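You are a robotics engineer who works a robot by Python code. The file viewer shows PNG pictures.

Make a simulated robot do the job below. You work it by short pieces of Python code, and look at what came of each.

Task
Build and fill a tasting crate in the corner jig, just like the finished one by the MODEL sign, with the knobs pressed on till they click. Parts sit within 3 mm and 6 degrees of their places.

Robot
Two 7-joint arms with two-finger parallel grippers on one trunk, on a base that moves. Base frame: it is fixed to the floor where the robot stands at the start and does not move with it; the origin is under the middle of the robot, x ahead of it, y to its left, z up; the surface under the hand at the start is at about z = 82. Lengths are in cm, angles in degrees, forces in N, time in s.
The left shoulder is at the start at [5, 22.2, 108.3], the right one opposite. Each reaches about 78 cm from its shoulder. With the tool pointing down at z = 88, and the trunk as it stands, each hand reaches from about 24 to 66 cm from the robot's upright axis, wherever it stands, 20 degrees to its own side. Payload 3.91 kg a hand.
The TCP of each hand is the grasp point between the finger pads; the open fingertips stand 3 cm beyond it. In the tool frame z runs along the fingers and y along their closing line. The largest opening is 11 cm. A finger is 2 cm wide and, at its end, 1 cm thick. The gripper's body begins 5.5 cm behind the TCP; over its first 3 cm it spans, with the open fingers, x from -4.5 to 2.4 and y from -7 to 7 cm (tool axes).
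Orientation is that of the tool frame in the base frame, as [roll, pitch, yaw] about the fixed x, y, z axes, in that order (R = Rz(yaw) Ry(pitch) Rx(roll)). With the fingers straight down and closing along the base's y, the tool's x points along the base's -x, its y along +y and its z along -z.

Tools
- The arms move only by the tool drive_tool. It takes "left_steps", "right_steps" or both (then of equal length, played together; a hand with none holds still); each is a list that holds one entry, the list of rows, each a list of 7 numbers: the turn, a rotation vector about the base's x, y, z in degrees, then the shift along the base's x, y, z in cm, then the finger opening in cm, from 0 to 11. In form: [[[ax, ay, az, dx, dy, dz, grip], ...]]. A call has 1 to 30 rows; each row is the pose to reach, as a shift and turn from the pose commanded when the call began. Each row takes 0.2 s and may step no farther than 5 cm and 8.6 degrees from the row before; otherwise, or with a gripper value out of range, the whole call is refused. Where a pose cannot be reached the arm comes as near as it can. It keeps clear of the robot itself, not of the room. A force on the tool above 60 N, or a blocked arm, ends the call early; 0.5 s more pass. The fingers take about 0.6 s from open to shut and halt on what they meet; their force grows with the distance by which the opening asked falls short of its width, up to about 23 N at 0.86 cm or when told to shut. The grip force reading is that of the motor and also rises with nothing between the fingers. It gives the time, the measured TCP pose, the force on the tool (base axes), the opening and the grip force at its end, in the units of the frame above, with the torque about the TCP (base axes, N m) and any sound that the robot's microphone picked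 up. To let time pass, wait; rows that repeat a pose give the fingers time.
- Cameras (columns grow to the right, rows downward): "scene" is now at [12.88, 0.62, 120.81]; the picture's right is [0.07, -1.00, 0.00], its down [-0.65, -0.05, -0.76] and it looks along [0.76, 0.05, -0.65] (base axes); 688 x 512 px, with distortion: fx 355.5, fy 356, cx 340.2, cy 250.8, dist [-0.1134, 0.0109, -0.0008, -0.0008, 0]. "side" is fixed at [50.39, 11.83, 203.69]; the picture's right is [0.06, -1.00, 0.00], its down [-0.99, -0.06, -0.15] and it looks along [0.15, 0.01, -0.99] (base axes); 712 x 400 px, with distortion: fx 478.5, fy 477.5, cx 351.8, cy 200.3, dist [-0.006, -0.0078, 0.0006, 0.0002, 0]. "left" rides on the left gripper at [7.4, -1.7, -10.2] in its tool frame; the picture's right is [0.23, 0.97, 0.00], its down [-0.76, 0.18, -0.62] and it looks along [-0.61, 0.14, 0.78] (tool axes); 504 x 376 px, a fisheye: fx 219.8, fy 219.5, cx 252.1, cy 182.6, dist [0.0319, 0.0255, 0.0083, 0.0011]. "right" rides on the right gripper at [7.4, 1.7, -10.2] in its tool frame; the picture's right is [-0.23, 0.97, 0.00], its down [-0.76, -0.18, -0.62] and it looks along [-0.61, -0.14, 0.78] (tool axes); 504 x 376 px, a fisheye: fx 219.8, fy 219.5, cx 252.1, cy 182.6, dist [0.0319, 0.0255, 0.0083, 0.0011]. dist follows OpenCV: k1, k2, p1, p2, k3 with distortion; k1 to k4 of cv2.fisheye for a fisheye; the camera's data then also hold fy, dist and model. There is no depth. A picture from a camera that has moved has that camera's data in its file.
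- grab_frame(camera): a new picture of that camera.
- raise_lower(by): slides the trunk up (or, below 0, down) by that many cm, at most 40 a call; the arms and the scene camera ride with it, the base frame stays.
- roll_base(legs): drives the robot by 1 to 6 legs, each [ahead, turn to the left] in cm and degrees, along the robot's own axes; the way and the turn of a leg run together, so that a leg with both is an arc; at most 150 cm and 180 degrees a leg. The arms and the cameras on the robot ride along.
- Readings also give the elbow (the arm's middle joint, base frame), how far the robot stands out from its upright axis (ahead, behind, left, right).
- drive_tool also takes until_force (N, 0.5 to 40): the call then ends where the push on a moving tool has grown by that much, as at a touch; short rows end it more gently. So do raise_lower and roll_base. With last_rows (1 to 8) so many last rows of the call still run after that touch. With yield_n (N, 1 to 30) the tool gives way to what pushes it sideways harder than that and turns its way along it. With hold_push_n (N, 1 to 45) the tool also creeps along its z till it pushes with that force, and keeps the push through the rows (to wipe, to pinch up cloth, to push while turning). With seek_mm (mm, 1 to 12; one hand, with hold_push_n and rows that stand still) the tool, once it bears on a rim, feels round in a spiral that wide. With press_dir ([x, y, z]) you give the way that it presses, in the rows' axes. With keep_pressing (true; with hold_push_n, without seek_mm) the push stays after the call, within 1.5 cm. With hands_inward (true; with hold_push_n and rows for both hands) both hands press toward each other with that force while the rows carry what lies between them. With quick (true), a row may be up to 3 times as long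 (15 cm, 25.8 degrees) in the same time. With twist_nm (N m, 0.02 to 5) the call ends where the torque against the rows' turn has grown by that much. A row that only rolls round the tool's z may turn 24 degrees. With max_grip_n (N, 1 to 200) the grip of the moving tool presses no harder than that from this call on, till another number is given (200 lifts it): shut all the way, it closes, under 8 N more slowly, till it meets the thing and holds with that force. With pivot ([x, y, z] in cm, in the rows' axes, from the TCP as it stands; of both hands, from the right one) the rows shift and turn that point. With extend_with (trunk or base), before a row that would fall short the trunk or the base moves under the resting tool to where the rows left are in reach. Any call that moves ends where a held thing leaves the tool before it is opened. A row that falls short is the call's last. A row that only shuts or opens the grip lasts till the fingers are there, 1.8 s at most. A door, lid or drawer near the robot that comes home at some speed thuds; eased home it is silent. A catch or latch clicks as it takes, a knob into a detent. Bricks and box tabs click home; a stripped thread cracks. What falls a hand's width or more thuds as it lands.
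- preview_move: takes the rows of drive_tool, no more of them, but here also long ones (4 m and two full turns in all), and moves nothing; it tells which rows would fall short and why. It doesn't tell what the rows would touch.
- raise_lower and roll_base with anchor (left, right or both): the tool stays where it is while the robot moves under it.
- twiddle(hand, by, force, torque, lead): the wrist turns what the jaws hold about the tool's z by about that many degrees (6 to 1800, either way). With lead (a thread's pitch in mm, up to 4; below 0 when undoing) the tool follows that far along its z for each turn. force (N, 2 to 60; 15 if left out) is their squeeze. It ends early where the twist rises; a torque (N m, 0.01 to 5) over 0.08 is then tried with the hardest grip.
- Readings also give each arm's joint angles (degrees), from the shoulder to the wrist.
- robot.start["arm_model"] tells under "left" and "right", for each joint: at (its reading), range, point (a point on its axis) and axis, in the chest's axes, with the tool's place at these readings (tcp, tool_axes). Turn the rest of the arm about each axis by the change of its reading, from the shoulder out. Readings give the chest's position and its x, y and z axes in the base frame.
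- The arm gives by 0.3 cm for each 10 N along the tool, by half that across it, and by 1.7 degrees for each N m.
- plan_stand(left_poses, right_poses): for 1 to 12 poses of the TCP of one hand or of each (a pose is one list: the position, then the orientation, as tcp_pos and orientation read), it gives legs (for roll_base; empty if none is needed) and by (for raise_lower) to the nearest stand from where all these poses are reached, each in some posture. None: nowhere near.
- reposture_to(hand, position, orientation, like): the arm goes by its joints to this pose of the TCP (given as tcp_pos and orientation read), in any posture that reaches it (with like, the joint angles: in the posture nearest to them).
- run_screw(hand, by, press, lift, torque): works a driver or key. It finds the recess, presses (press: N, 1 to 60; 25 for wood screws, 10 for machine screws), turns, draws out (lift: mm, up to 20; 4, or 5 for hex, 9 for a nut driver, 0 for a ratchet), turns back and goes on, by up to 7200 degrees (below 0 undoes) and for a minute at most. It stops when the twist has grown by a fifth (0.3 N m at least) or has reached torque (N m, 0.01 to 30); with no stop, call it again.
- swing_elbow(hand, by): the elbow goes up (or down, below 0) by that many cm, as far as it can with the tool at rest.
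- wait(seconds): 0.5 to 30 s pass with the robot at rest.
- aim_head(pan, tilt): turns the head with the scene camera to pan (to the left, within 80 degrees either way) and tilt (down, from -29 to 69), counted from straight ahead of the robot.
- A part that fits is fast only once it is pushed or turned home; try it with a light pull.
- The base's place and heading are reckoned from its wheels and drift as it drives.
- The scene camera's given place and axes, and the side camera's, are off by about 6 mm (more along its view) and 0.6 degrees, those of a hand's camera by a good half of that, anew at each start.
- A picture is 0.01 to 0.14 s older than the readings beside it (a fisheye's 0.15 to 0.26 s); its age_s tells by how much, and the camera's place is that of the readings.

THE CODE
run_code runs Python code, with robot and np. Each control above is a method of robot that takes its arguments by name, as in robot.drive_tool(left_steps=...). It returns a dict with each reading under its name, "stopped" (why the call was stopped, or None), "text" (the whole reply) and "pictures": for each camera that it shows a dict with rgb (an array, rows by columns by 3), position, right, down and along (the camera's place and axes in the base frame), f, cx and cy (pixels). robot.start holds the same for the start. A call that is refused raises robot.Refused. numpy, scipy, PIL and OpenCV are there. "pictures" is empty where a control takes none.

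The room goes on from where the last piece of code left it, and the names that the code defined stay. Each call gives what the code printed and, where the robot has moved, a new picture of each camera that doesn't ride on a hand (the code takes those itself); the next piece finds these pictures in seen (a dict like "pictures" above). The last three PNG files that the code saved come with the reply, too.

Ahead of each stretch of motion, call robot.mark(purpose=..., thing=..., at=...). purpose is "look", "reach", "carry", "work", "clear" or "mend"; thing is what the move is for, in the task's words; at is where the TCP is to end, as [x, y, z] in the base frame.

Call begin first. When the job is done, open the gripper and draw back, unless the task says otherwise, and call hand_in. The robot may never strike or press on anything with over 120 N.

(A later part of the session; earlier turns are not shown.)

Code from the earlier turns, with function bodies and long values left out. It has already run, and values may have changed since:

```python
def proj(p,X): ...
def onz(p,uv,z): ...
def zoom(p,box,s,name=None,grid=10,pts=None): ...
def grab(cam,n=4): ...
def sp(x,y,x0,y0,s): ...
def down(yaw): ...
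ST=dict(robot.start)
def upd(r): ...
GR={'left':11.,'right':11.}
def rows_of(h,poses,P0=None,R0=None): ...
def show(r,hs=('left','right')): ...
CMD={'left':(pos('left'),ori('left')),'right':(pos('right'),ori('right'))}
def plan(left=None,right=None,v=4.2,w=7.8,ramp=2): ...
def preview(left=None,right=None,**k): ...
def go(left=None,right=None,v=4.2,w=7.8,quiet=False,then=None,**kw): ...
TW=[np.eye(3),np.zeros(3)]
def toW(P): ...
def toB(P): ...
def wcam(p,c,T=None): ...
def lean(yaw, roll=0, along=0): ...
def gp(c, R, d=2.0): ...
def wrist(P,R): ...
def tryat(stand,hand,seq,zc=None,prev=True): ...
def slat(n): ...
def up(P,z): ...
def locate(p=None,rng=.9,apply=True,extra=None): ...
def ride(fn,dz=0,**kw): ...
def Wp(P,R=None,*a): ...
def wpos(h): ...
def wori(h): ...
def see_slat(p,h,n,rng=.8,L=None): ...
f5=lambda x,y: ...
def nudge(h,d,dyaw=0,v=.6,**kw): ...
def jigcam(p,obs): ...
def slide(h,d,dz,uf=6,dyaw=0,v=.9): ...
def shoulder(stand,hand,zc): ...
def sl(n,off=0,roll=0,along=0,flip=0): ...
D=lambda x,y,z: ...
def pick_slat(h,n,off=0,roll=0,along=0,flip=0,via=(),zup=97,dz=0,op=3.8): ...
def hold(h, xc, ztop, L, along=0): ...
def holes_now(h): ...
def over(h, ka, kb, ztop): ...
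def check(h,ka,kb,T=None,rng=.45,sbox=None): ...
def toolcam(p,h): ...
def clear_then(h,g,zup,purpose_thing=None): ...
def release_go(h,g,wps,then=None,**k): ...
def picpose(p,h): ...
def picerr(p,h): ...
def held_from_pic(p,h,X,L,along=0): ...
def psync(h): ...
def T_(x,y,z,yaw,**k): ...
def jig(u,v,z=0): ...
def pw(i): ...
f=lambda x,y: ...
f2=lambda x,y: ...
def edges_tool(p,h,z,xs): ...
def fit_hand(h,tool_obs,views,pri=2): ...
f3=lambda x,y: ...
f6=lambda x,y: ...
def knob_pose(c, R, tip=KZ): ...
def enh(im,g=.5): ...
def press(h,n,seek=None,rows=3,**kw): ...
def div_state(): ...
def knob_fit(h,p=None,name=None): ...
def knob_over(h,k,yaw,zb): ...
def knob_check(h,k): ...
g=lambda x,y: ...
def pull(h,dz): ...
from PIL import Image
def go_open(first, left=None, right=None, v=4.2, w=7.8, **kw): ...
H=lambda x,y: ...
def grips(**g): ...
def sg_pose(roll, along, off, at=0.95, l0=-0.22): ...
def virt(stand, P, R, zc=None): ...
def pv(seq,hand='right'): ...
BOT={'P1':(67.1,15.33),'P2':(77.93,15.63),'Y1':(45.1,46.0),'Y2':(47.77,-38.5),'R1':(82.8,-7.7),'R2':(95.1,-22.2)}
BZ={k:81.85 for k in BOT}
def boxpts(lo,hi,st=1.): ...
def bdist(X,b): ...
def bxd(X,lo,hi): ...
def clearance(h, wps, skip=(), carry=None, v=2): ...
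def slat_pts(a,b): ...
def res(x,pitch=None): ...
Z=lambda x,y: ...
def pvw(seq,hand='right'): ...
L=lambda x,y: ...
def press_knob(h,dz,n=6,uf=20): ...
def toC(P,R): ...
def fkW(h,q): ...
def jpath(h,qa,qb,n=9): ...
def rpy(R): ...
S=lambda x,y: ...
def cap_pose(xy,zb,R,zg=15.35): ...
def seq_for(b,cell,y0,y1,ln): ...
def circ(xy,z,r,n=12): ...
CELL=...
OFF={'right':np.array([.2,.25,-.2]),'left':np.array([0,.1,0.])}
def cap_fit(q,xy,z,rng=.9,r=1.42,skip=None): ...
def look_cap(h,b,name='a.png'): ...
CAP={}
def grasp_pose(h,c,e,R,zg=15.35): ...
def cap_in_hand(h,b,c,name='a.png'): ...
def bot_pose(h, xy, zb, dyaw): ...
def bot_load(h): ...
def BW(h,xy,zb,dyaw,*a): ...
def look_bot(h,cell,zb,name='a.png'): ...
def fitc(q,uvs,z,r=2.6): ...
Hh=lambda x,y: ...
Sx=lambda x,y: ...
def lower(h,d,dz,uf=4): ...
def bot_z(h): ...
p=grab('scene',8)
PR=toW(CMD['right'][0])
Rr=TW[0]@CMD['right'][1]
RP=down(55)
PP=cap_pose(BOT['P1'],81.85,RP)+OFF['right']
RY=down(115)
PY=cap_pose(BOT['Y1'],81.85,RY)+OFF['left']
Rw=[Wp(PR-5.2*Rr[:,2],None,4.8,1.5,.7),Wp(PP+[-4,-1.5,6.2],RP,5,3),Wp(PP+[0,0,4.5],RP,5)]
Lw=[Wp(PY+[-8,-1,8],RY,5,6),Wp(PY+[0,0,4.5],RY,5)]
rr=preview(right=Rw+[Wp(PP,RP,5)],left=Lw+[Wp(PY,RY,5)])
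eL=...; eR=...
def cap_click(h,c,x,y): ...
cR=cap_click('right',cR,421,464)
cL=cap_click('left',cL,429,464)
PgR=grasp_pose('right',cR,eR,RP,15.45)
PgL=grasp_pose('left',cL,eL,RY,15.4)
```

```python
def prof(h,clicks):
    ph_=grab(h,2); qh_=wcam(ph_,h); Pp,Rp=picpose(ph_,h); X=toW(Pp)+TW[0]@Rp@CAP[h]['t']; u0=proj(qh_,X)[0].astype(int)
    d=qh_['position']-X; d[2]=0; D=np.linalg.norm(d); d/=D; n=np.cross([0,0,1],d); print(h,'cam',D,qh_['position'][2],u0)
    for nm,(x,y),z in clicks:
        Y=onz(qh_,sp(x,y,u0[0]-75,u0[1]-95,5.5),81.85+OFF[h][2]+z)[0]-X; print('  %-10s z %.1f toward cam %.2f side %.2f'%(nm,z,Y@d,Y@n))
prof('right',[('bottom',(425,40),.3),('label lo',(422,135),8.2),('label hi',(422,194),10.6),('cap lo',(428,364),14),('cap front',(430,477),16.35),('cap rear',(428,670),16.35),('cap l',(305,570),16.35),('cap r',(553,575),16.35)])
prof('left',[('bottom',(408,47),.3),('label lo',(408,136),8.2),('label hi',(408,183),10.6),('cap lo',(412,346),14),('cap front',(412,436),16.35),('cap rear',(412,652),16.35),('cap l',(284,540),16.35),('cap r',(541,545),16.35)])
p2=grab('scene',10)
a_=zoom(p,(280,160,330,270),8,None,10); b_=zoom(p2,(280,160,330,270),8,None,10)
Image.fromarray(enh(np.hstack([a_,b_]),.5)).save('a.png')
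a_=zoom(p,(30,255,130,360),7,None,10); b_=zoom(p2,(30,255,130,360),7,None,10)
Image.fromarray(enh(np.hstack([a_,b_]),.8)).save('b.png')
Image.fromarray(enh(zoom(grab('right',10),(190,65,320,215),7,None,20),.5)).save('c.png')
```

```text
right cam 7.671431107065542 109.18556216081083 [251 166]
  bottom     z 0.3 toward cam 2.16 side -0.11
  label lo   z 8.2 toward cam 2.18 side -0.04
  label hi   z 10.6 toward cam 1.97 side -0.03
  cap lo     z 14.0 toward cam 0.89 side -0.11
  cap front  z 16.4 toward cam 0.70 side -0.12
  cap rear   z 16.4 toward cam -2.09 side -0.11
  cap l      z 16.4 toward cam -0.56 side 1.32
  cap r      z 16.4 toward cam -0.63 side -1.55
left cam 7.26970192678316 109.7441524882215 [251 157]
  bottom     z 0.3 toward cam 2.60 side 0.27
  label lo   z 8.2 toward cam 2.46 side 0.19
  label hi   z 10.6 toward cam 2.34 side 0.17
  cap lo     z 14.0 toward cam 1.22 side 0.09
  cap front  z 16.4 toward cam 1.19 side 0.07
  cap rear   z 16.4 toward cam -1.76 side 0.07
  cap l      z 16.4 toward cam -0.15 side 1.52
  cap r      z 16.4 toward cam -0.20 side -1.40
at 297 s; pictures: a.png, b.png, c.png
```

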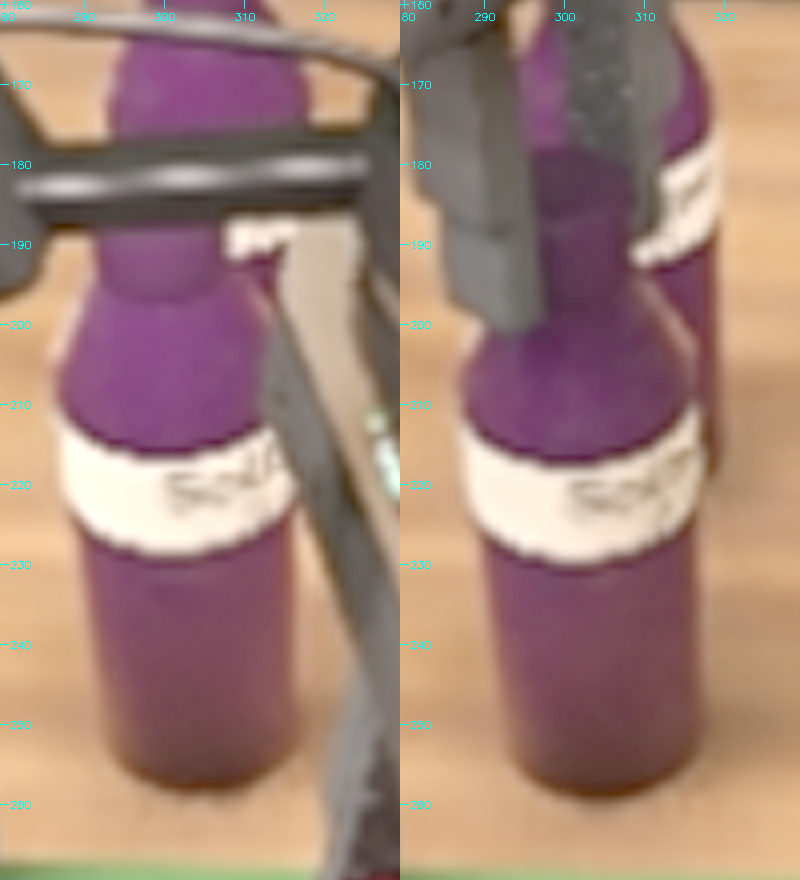

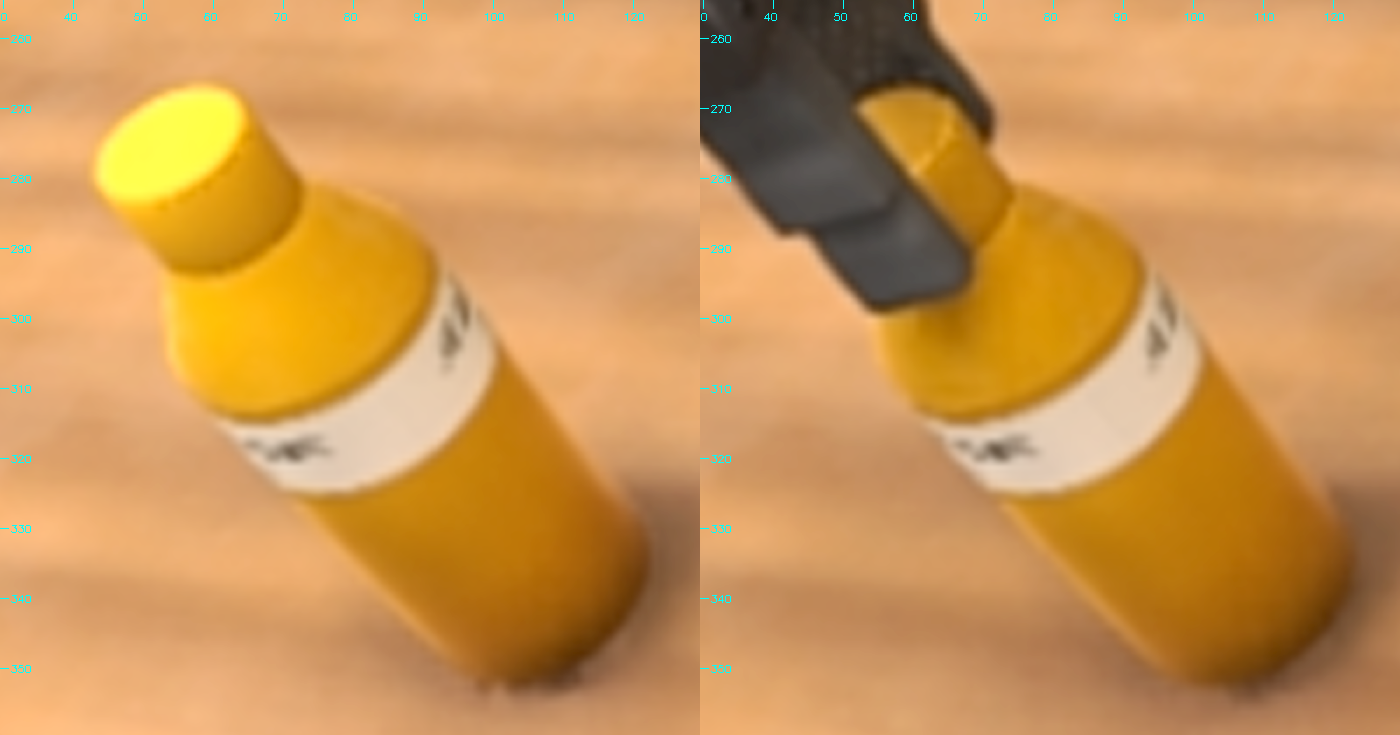

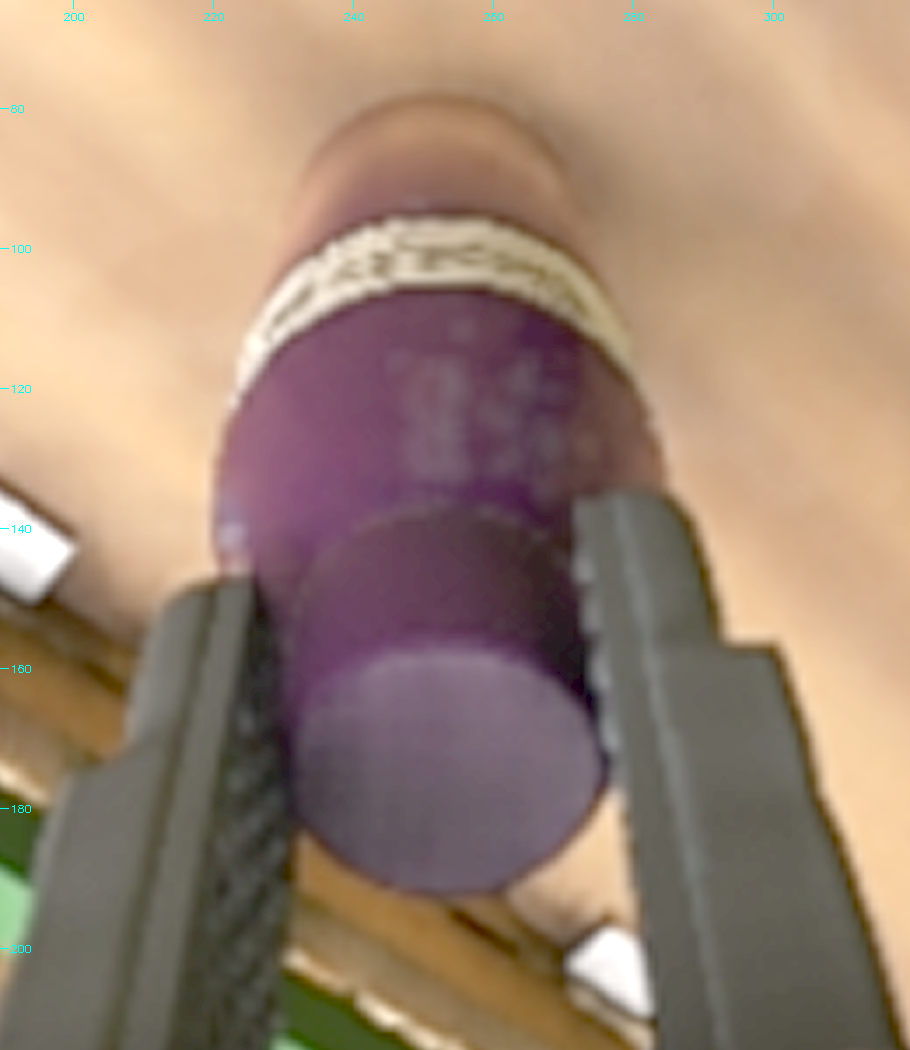

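```python
CAP['right']['t'][0]-=.4; CAP['left']['t'][1]+=.1
h='right'; C=CELL['NR'][:2]+[.0,.1]; B0=cR[:2]
Rw=[BW(h,B0,84,0,1,.45),BW(h,B0+[-1.5,-1],94.3,4,5),BW(h,[53.5,3.8],94.3,35,4),BW(h,C+[.8,-.15],93.8,47,1.2,.8),BW(h,C,92.6,47,1,.6)]
clearance(h,Rw,skip=('P1',),carry=bot_load(h)); rr=preview(right=Rw)
if 'every row' in rr['text']:
    robot.mark(purpose='carry',thing='purple bottle',at=list(Rw[-1][0]))
    r=go(right=Rw,v=3.6); p,q,ph,qh,box=look_bot(h,'NR',92.6)
```

```text
{'P2': (np.float64(4.9), 'load', [68.0, 16.0, 101.0]), 'crate': (np.float64(0.0), 'load', [46.0, 3.0, 111.0]), 'R1': (np.float64(0.7), 'load', [45.0, 4.0, 110.0])}
12 rows: every row is in reach
t 299.7 stopped: None
  right [45.44, 3.51, 109.94] [-179.9, -0.6, 101.7] F [-0.5, 0.1, -2.4] T [0.03, 0.0, 0.0] w 2.95 23.1 q [93.6, 62.3, -74.9, 129.8, -76.7, 102.4, 1.3] el [50.04, -24.38, 122.09]
  >> right joints allow a turn about the tool's z of: [170.0, -170.0] | stops so far: 1
  err right [ 0.11 -0.1   0.05] [ 0.36  0.28 -0.02]
cap by pose - cell [ 0.16  0.13 -0.2 ] (array([0.17, 0.02, 0.  ]), array([ 0.35,  0.28, -0.07])) (np.int64(330), np.int64(241), np.int64(420), np.int64(351))
at 300 s; pictures: scene, side, a.png, b.png, c.png
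```

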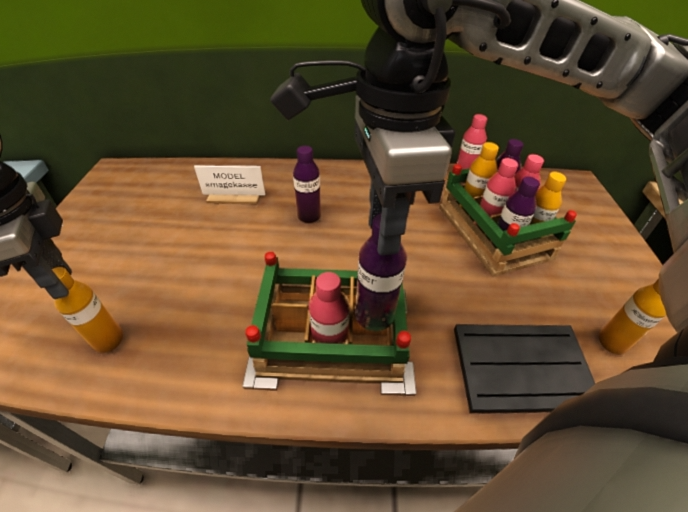

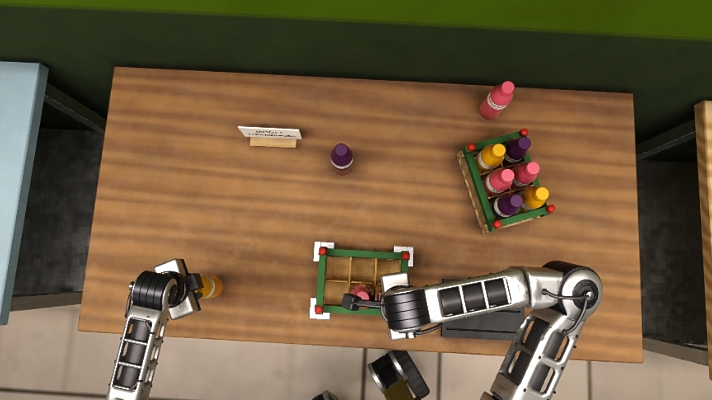

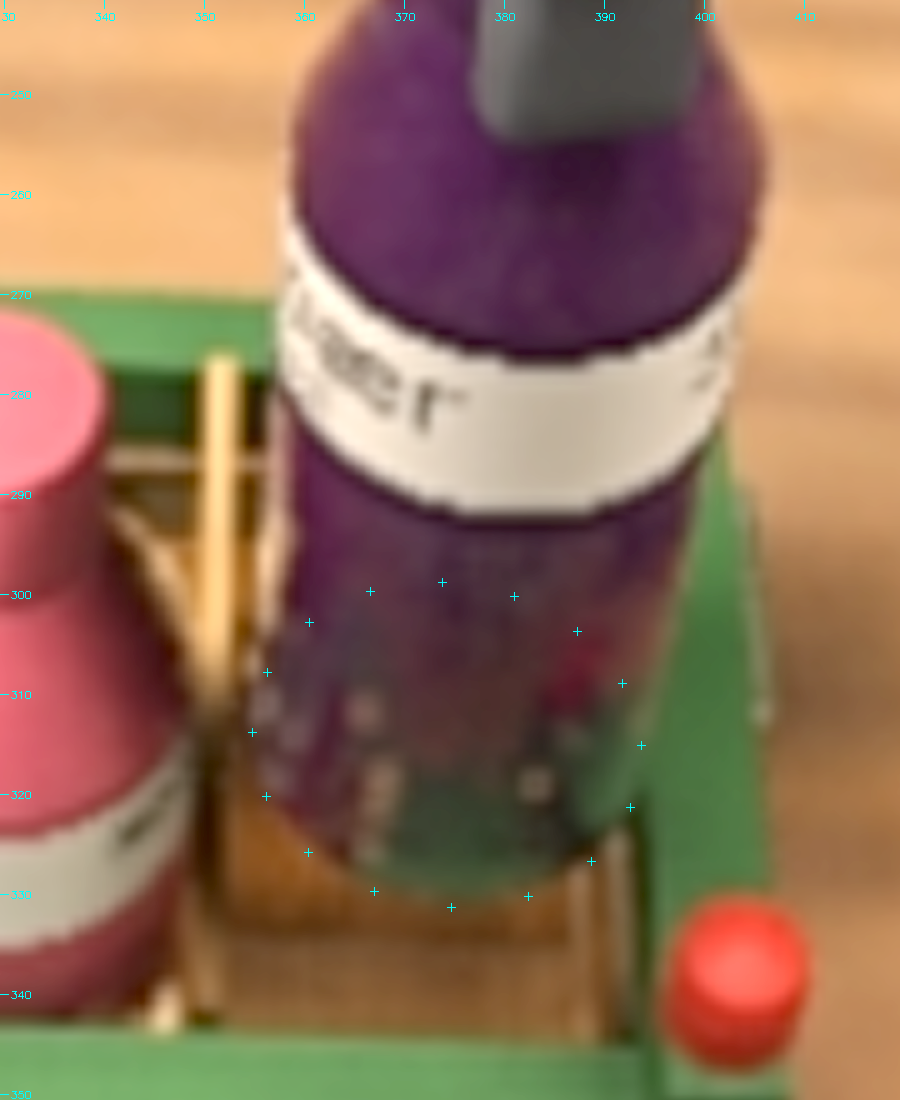

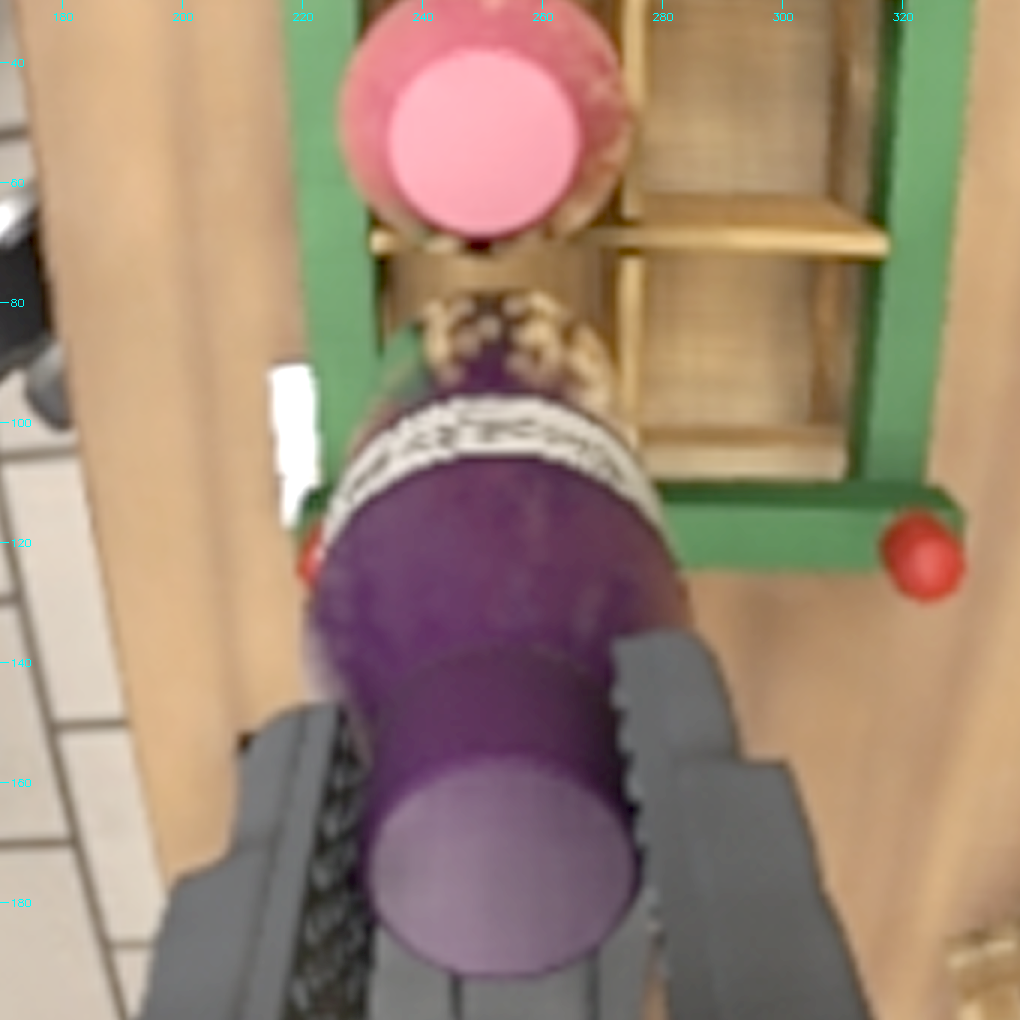

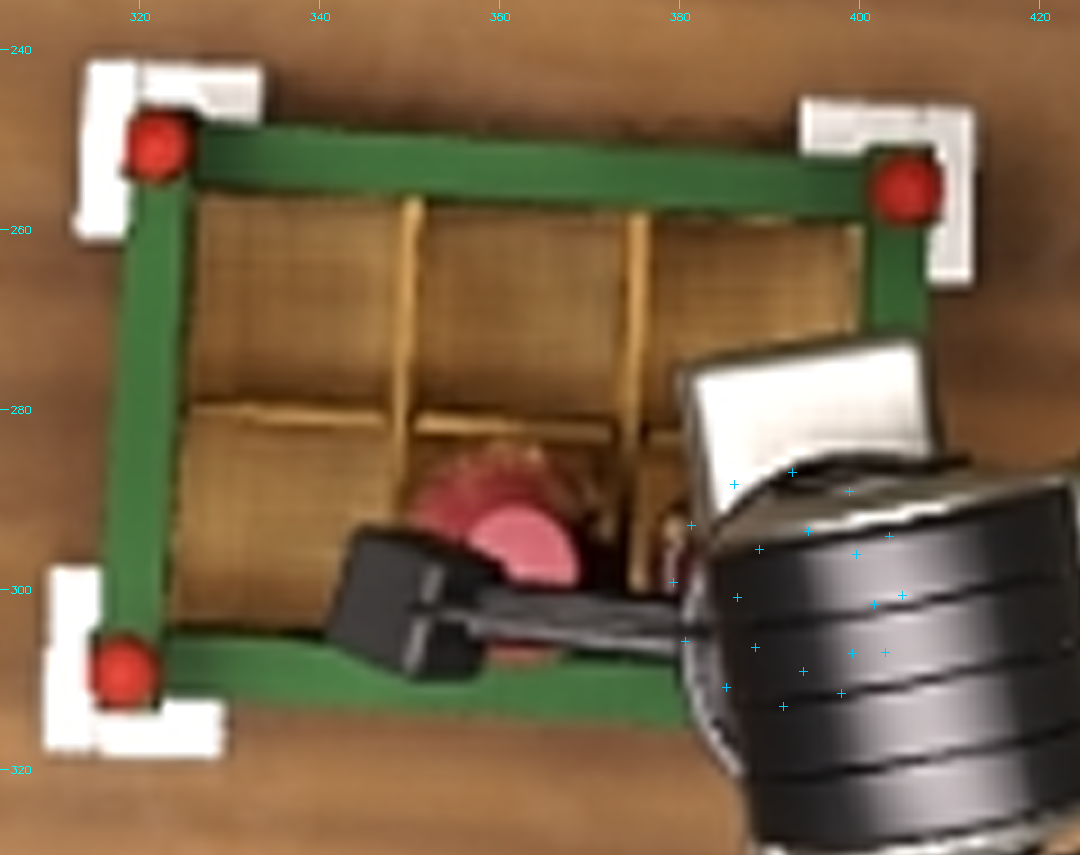

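```python
zb=92.6
print('hand bottom',fitc(qh,[Hh(*u) for u in[(385,360),(430,305),(497,287),(560,302),(608,360)]],zb-.2))
print('hand label lo',fitc(qh,[Hh(*u) for u in[(345,472),(410,412),(490,394),(580,413),(645,472)]],zb-.2+8.2))
for n,u,z in[('div R',(680,240),90.1),('div R',(385,241),90.1),('long',(630,330),90.1),('green in',(374,300),89.6),('green out',(299,300),89.6),('short in',(750,506),91.8),('short out',(750,571),91.8)]: print(n,onz(qh,Hh(*u),z-.2))
print('scene bottom',fitc(q,[Sx(*u) for u in[(252,730),(275,810),(350,872),(450,898),(540,880),(610,825),(645,740)]],zb),CELL['NR'])
for n,u,z in[('div R',(220,450),90.1),('green in',(450,1037),89.6),('short in',(655,900),91.8),('short out',(768,850),91.8)]: print(n,onz(q,Sx(*u),z))
```

```text
hand bottom (array([45.37,  3.3 ]), array([-0.04,  0.01,  0.  ,  0.03, -0.05]))
hand label lo (array([45.37,  3.31]), array([ 0.05,  0.  , -0.05, -0.01,  0.05]))
div R [[49.47  6.46 89.9 ]]
div R [[42.99  6.55 89.9 ]]
long [[48.39  4.38 89.9 ]]
green in [[42.62  5.11 89.4 ]]
green out [[40.9   5.21 89.4 ]]
short in [[51.05  0.7  91.6 ]]
short out [[51.16 -0.92 91.6 ]]
scene bottom (array([45.46,  3.13]), array([-0.01,  0.04,  0.01,  0.01, -0.02, -0.04,  0.07])) [45.32  3.13  0.  ]
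div R [[52.14  6.2  90.1 ]]
green in [[42.55  2.91 89.6 ]]
short in [[43.41  0.36 91.8 ]]
short out [[44.24 -1.21 91.8 ]]
at 300 s; pictures: none, as the robot has not moved
```

```python
r=lower('right',(-.05,.12),9.75); bot_z('right')
p=grab('scene',8); Image.fromarray(enh(zoom(p,(235,230,425,395),6.5,None,20),.8)).save('a.png')
```

```text
t 305.0 stopped: stopped in row 22 (right hand): the force on the tool changed by as much as was asked; the commanded pose now lies on the row's line, as far along as the tool got
  right [45.39, 3.67, 100.41] [-179.9, -0.6, 101.6] F [-0.9, -0.2, -2.4] T [-0.02, -0.03, -0.02] w 2.95 22.8 q [80.6, 64.0, -82.9, 132.3, -93.9, 91.3, 0.3] el [49.55, -24.94, 118.49]
  >> right joints allow a turn about the tool's z of: [170.0, -170.0] | stops so far: 1 | stopped in row 22 (right hand): the force on the tool changed by as much as was asked; the commanded pose now lies on the row's line, as far along as the tool got
  err right [0. 0. 0.] [0. 0. 0.]
cap [45.4   3.27 99.3 ] bottom z 83.15257092182249
at 305 s; pictures: scene, side, a.png
```

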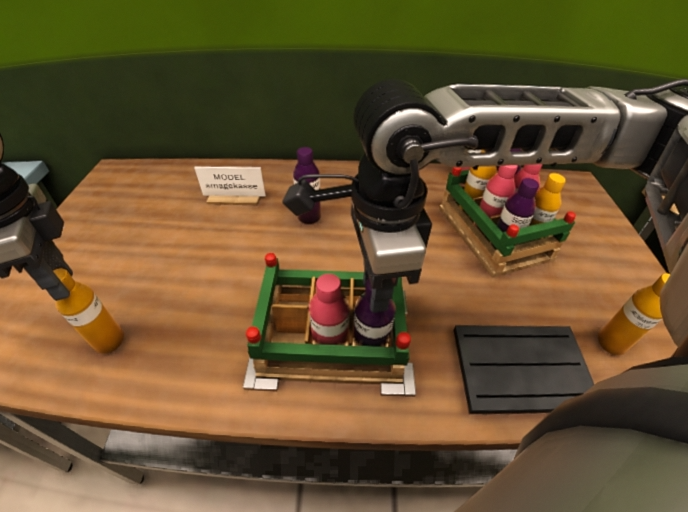

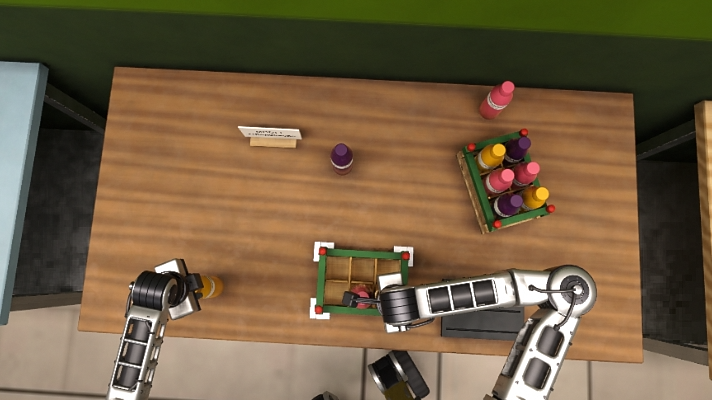

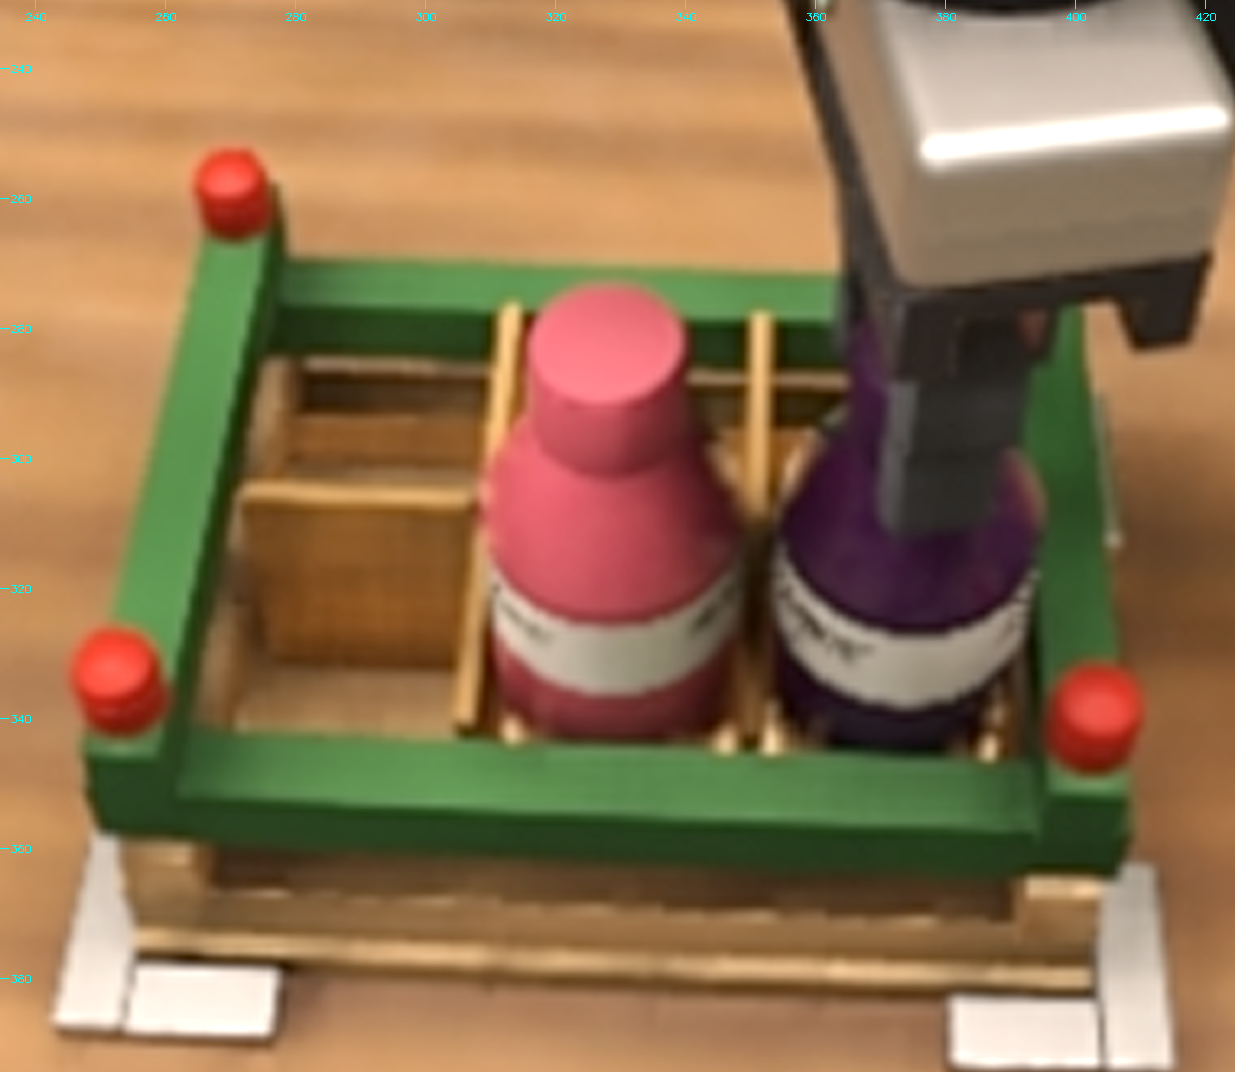

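```python
BOT['P1']=tuple(CELL['NR'][:2]); BZ['P1']=83.04
psync('right'); psync('left'); PR=toW(CMD['right'][0]); print(ST['chest position'])
RP=lean(-9,0,-53); PP=cap_pose(BOT['R2'],81.85,RP,15.55)+OFF['right']
Rw=[Wp(PR+[0,0,5],None,4.8,2,.7),Wp([64,-5,108],lean(50,0,-22),5,8),Wp([84,-17,106.5],lean(-3,0,-48),5,5),Wp(PP-4.5*RP[:,2]+[0,0,.8],RP,5,1,.7)]
h='left'; C=CELL['NL'][:2]+[0,.05]; B0=cL[:2]
Lw=[BW(h,B0,84,0,1,.45),BW(h,B0+[0,-2],94.6,-5,5),BW(h,C+[.2,1.5],94.6,-58,1.5),BW(h,C,92.6,-60,1,.5)]
GR['right']=4.6; clearance('right',Rw+[Wp(PP,RP,5)]); clearance('left',Lw,skip=('Y1',),carry=bot_load('left')); rr=preview(right=Rw+[Wp(PP,RP,5)],left=Lw); GR['right']=0.
print(np.linalg.norm(wrist(PP,RP)-shoulder((6.2,3.8,33.8),'right',ST['chest position'][2])))
```

```text
[6.24, 3.91, 120.93]
{'P1': (np.float64(0.7), 'fing', [45.0, 4.0, 101.0]), 'R1': (np.float64(3.1), 'fing', [45.0, 4.0, 102.0]), 'crate': (np.float64(4.3), 'fing', [45.0, 4.0, 101.0]), 'M5': (np.float64(2.4), 'body', [94.0, -22.0, 98.0]), 'M4': (np.float64(0.7), 'body', [94.0, -22.0, 98.0]), 'M2': (np.float64(4.1), 'body', [94.0, -22.0, 98.0]), 'R2': (np.float64(0.7), 'fing', [94.0, -22.0, 98.0]), 'model': (np.float64(4.6), 'body', [94.0, -22.0, 98.0]), 'wall': (np.float64(4.9), 'fing', [94.0, -22.0, 98.0])}
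{'crate': (np.float64(0.0), 'load', [45.0, 16.0, 111.0]), 'R1': (np.float64(0.9), 'load', [45.0, 15.0, 110.0])}
22 rows: every row is in reach
57.38250984971603
at 305 s; pictures: scene, side
```

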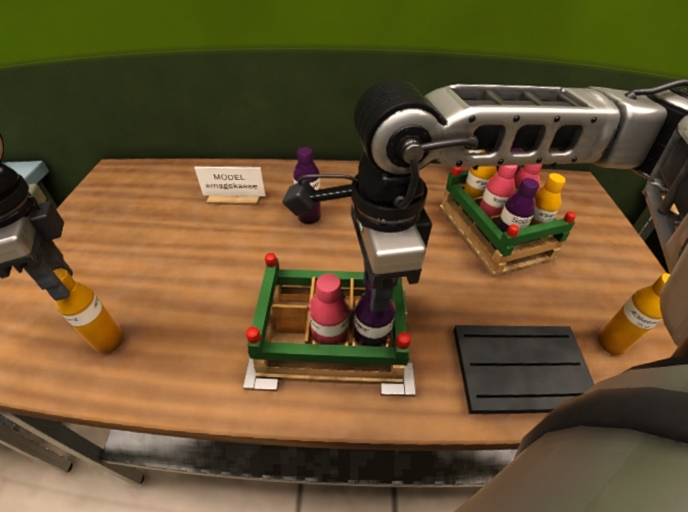

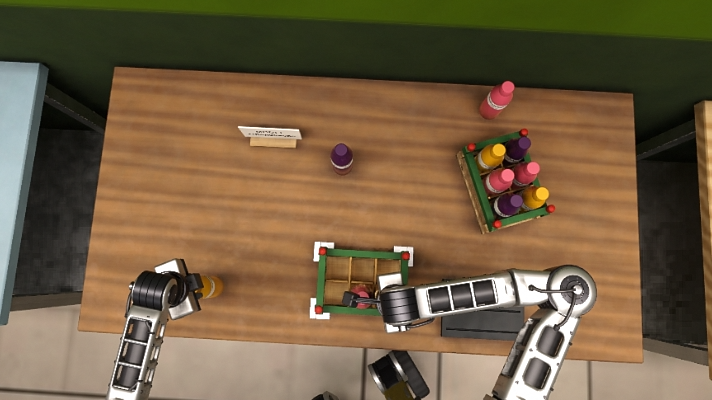

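```python
RP=lean(-13,0,-52.5); PP=cap_pose(BOT['R2'],81.85,RP,15.55)+OFF['right']
Rw=[Wp(PR+[0,0,5],None,4.8,2,.7),Wp([64,-5,108],lean(50,0,-22),5,8),Wp([84,-17,106.5],lean(-6,0,-48),5,5),Wp(PP-4.5*RP[:,2]+[0,0,.8],RP,5,1,.7)]
GR['right']=4.6; clearance('right',Rw+[Wp(PP,RP,5)]); rr=preview(right=Rw+[Wp(PP,RP,5)],left=Lw); GR['right']=0.
print(np.linalg.norm(wrist(PP,RP)-shoulder((6.2,3.8,33.8),'right',ST['chest position'][2])))
if 'every row' in rr['text']:
    robot.mark(purpose='carry',thing='yellow bottle',at=list(Lw[-1][0]))
    r=go_open({'right':4.6},right=Rw,left=Lw); p,q,ph,qh,box=look_bot('left','NL',92.6); cR,eR=look_cap('right','R2','c.png')
```

```text
{'P1': (np.float64(0.7), 'fing', [45.0, 4.0, 101.0]), 'R1': (np.float64(3.1), 'fing', [45.0, 4.0, 102.0]), 'crate': (np.float64(4.3), 'fing', [45.0, 4.0, 101.0]), 'M5': (np.float64(2.5), 'body', [94.0, -21.0, 98.0]), 'M4': (np.float64(0.6), 'body', [94.0, -21.0, 98.0]), 'M2': (np.float64(4.2), 'body', [94.0, -21.0, 98.0]), 'R2': (np.float64(0.6), 'fing', [94.0, -21.0, 98.0]), 'model': (np.float64(4.7), 'body', [94.0, -21.0, 98.0]), 'wall': (np.float64(4.7), 'fing', [94.0, -21.0, 98.0])}
22 rows: every row is in reach
57.54479429981783
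t 310.1 stopped: None
  left [45.32, 15.54, 109.98] [179.9, 0.1, 55.2] F [0.4, 0.1, -3.0] T [-0.02, 0.01, 0.0] w 2.93 23.5 q [94.6, -8.4, -79.9, 75.1, 92.0, -100.1, -74.6] el [25.72, 35.93, 123.86]
  right [90.0, -20.8, 102.05] [179.8, -52.2, -12.7] F [0.1, -0.2, -0.1] T [-0.01, -0.03, -0.01] w 4.96 0.1 q [74.5, 67.2, -81.7, 56.9, -134.1, 44.0, 57.4] el [48.36, -26.71, 117.79]
  >> left joints allow a turn about the tool's z of: [90.0, -250.0] | right joints allow a turn about the tool's z of: [120.0, -240.0] | stops so far: 1
  err left [ 0.04  0.3  -0.15] [-0.28 -0.03  0.13]
  err right [-0.14 -0.15  0.09] [-0.05  0.32  0.17]
cap by pose - cell [ 0.06  0.26 -0.13] (array([ 0.05,  0.22, -0.13]), array([-0.26, -0.1 ,  0.14])) (np.int64(237), np.int64(240), np.int64(327), np.int64(350))
right R2 cap [ 95.21 -21.6   98.  ] minus map [0.21 0.5 ] score 9.5 err [-0.04  0.1  -0.08]
at 310 s; pictures: scene, side, a.png, b.png, c.png
```

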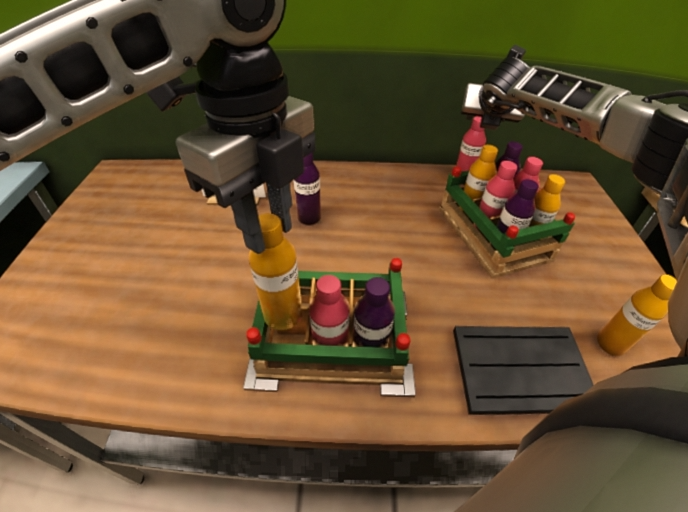

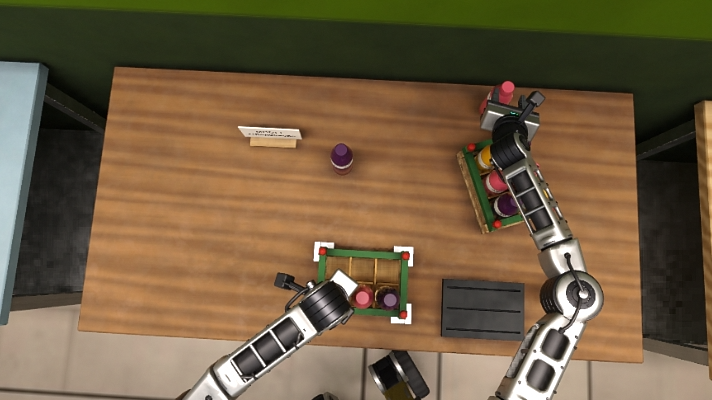

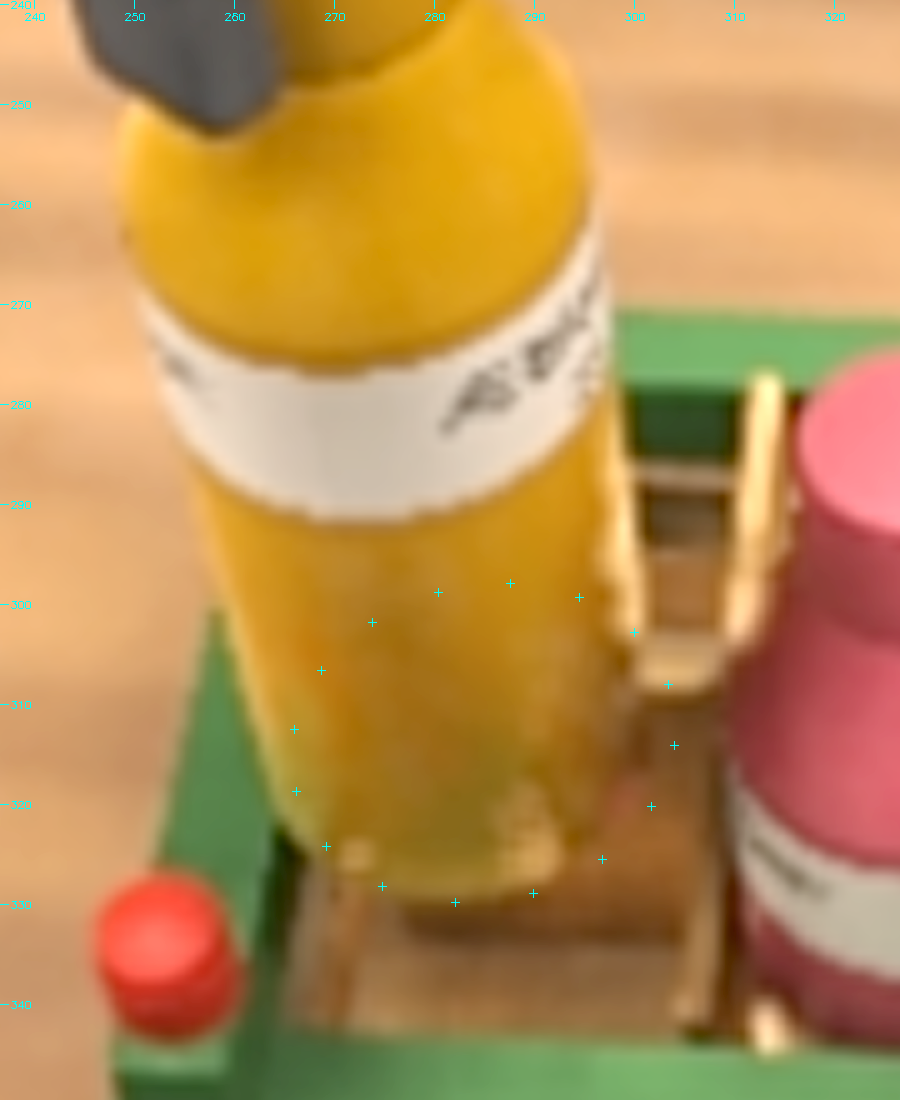

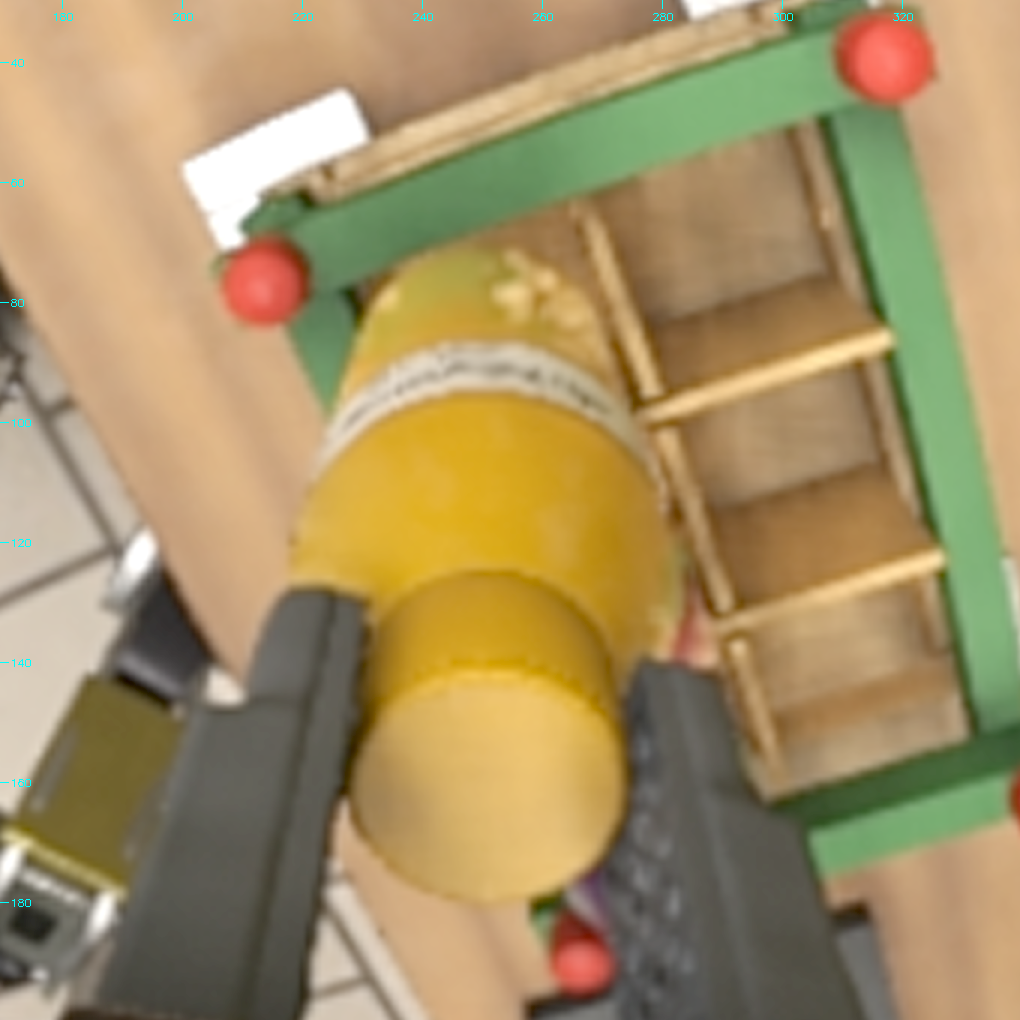

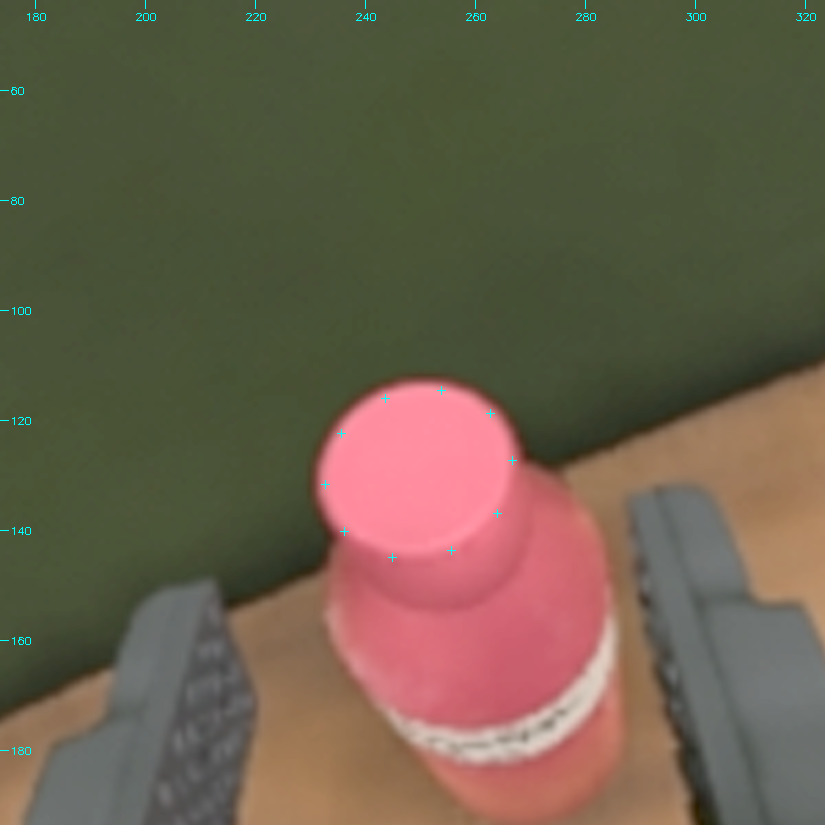

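```python
zb=92.6-.1
print('hand bottom',fitc(qh,[Hh(*u) for u in[(372,305),(420,258),(478,244),(540,260),(588,305)]],zb))
print('hand label lo',fitc(qh,[Hh(*u) for u in[(335,415),(400,358),(478,341),(565,360),(632,415)]],zb+8.2))
for n,u,z in[('div L',(770,375),90.1),('long',(620,300),90.1),('green in',(356,310),89.6),('green out',(298,350),89.6),('short in',(520,215),91.8),('short out',(500,146),91.8)]: print(n,onz(qh,Hh(*u),z))
print('knobs',onz(qh,Hh(265,281),92.7),onz(qh,Hh(885,57),92.7))
print('scene bottom',fitc(q,[Sx(*u) for u in[(268,780),(310,852),(370,888),(440,900),(520,887),(590,845),(636,740)]],zb),CELL['NL'])
for n,u,z in[('div L',(758,450),90.1),('green in',(450,1038),89.6),('short in',(258,880),91.8),('short out',(185,740),91.8)]: print(n,onz(q,Sx(*u),z))
cR=cap_click('right',cR,418,467)
```

```text
hand bottom (array([45.04, 15.47]), array([-0.01,  0.01,  0.  , -0.01,  0.01]))
hand label lo (array([45.14, 15.43]), array([ 0.05,  0.01, -0.05, -0.03,  0.07]))
div L [[51.03 12.34 90.1 ]]
long [[48.3  15.19 90.1 ]]
green in [[42.59 17.06 89.6 ]]
green out [[40.95 16.71 89.6 ]]
short in [[46.95 18.05 91.8 ]]
short out [[47.09 19.56 91.8 ]]
knobs [[41.66 18.9  92.7 ]] [[54.92 18.92 92.7 ]]
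scene bottom (array([45.42, 15.58]), array([-0.04, -0.04, -0.02,  0.  ,  0.04,  0.04, -0.12])) [45.34 15.17  0.  ]
div L [[52.5  12.23 90.1 ]]
green in [[42.43 15.55 89.6 ]]
short in [[43.43 18.04 91.8 ]]
short out [[45.62 19.48 91.8 ]]
right [ 95.28 -21.63  98.  ] [ 0.07 -0.04  0.  ]
at 310 s; pictures: none, as the robot has not moved
```

```python
PgR=grasp_pose('right',cR,eR,RP,15.55); P=toW(CMD['left'][0])+[.08,-.3,0]; dz=9.65
pl=plan(left=[Wp(P-[0,0,.3],None,0,.1,.35),Wp(P-[0,0,1.8],None,0,.1,.7),Wp(P-[0,0,dz-.7],None,0,.1,1),Wp(P-[0,0,dz],None,0,.1,.5)],v=.6)['left']
pr=plan(right=[Wp(PgR-2.5*RP[:,2]+[0,0,.2],RP,5,.5),Wp(PgR,RP,4.6)],v=.36)['right']; print(len(pl),len(pr)); pr=pr+[pr[-1]]*(len(pl)-len(pr))
r=upd(robot.drive_tool(left_steps=[rows_of('left',pl,*CMD['left'])],right_steps=[rows_of('right',pr,*CMD['right'])],until_force=4)); show(r)
psync('left'); psync('right'); GR['right']=4.6; X=bot_z('left'); print(toW(CMD['right'][0])-PgR)
p=grab('scene',8); Image.fromarray(enh(zoom(p,(235,230,425,395),6.5,None,20),.8)).save('a.png')
Image.fromarray(enh(zoom(grab('right',6),(170,70,340,240),5,None,20),.6)).save('b.png')
```

```text
22 17
t 315.4 stopped: None
  left [45.4, 15.12, 100.58] [179.6, -0.2, 55.2] F [-0.1, 0.4, -1.0] T [0.02, -0.08, -0.03] w 2.93 22.9 q [85.2, -8.0, -87.8, 76.8, 84.5, -91.5, -74.0] el [25.67, 35.91, 118.9]
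  right [93.83, -21.25, 98.49] [180.0, -52.7, -13.0] F [0.8, -0.5, 0.1] T [-0.01, -0.04, 0.0] w 4.61 0.1 q [72.3, 53.2, -80.1, 29.0, -124.6, 32.6, 42.6] el [50.71, -20.44, 115.86]
  >> left joints allow a turn about the tool's z of: [90.0, -250.0] | right joints allow a turn about the tool's z of: [140.0, -220.0] | stops so far: 1
cap [45.34 15.14 99.32] bottom z 82.9688210238321
[-0.06  0.03 -0.01]
at 315 s; pictures: scene, side, a.png, b.png
```

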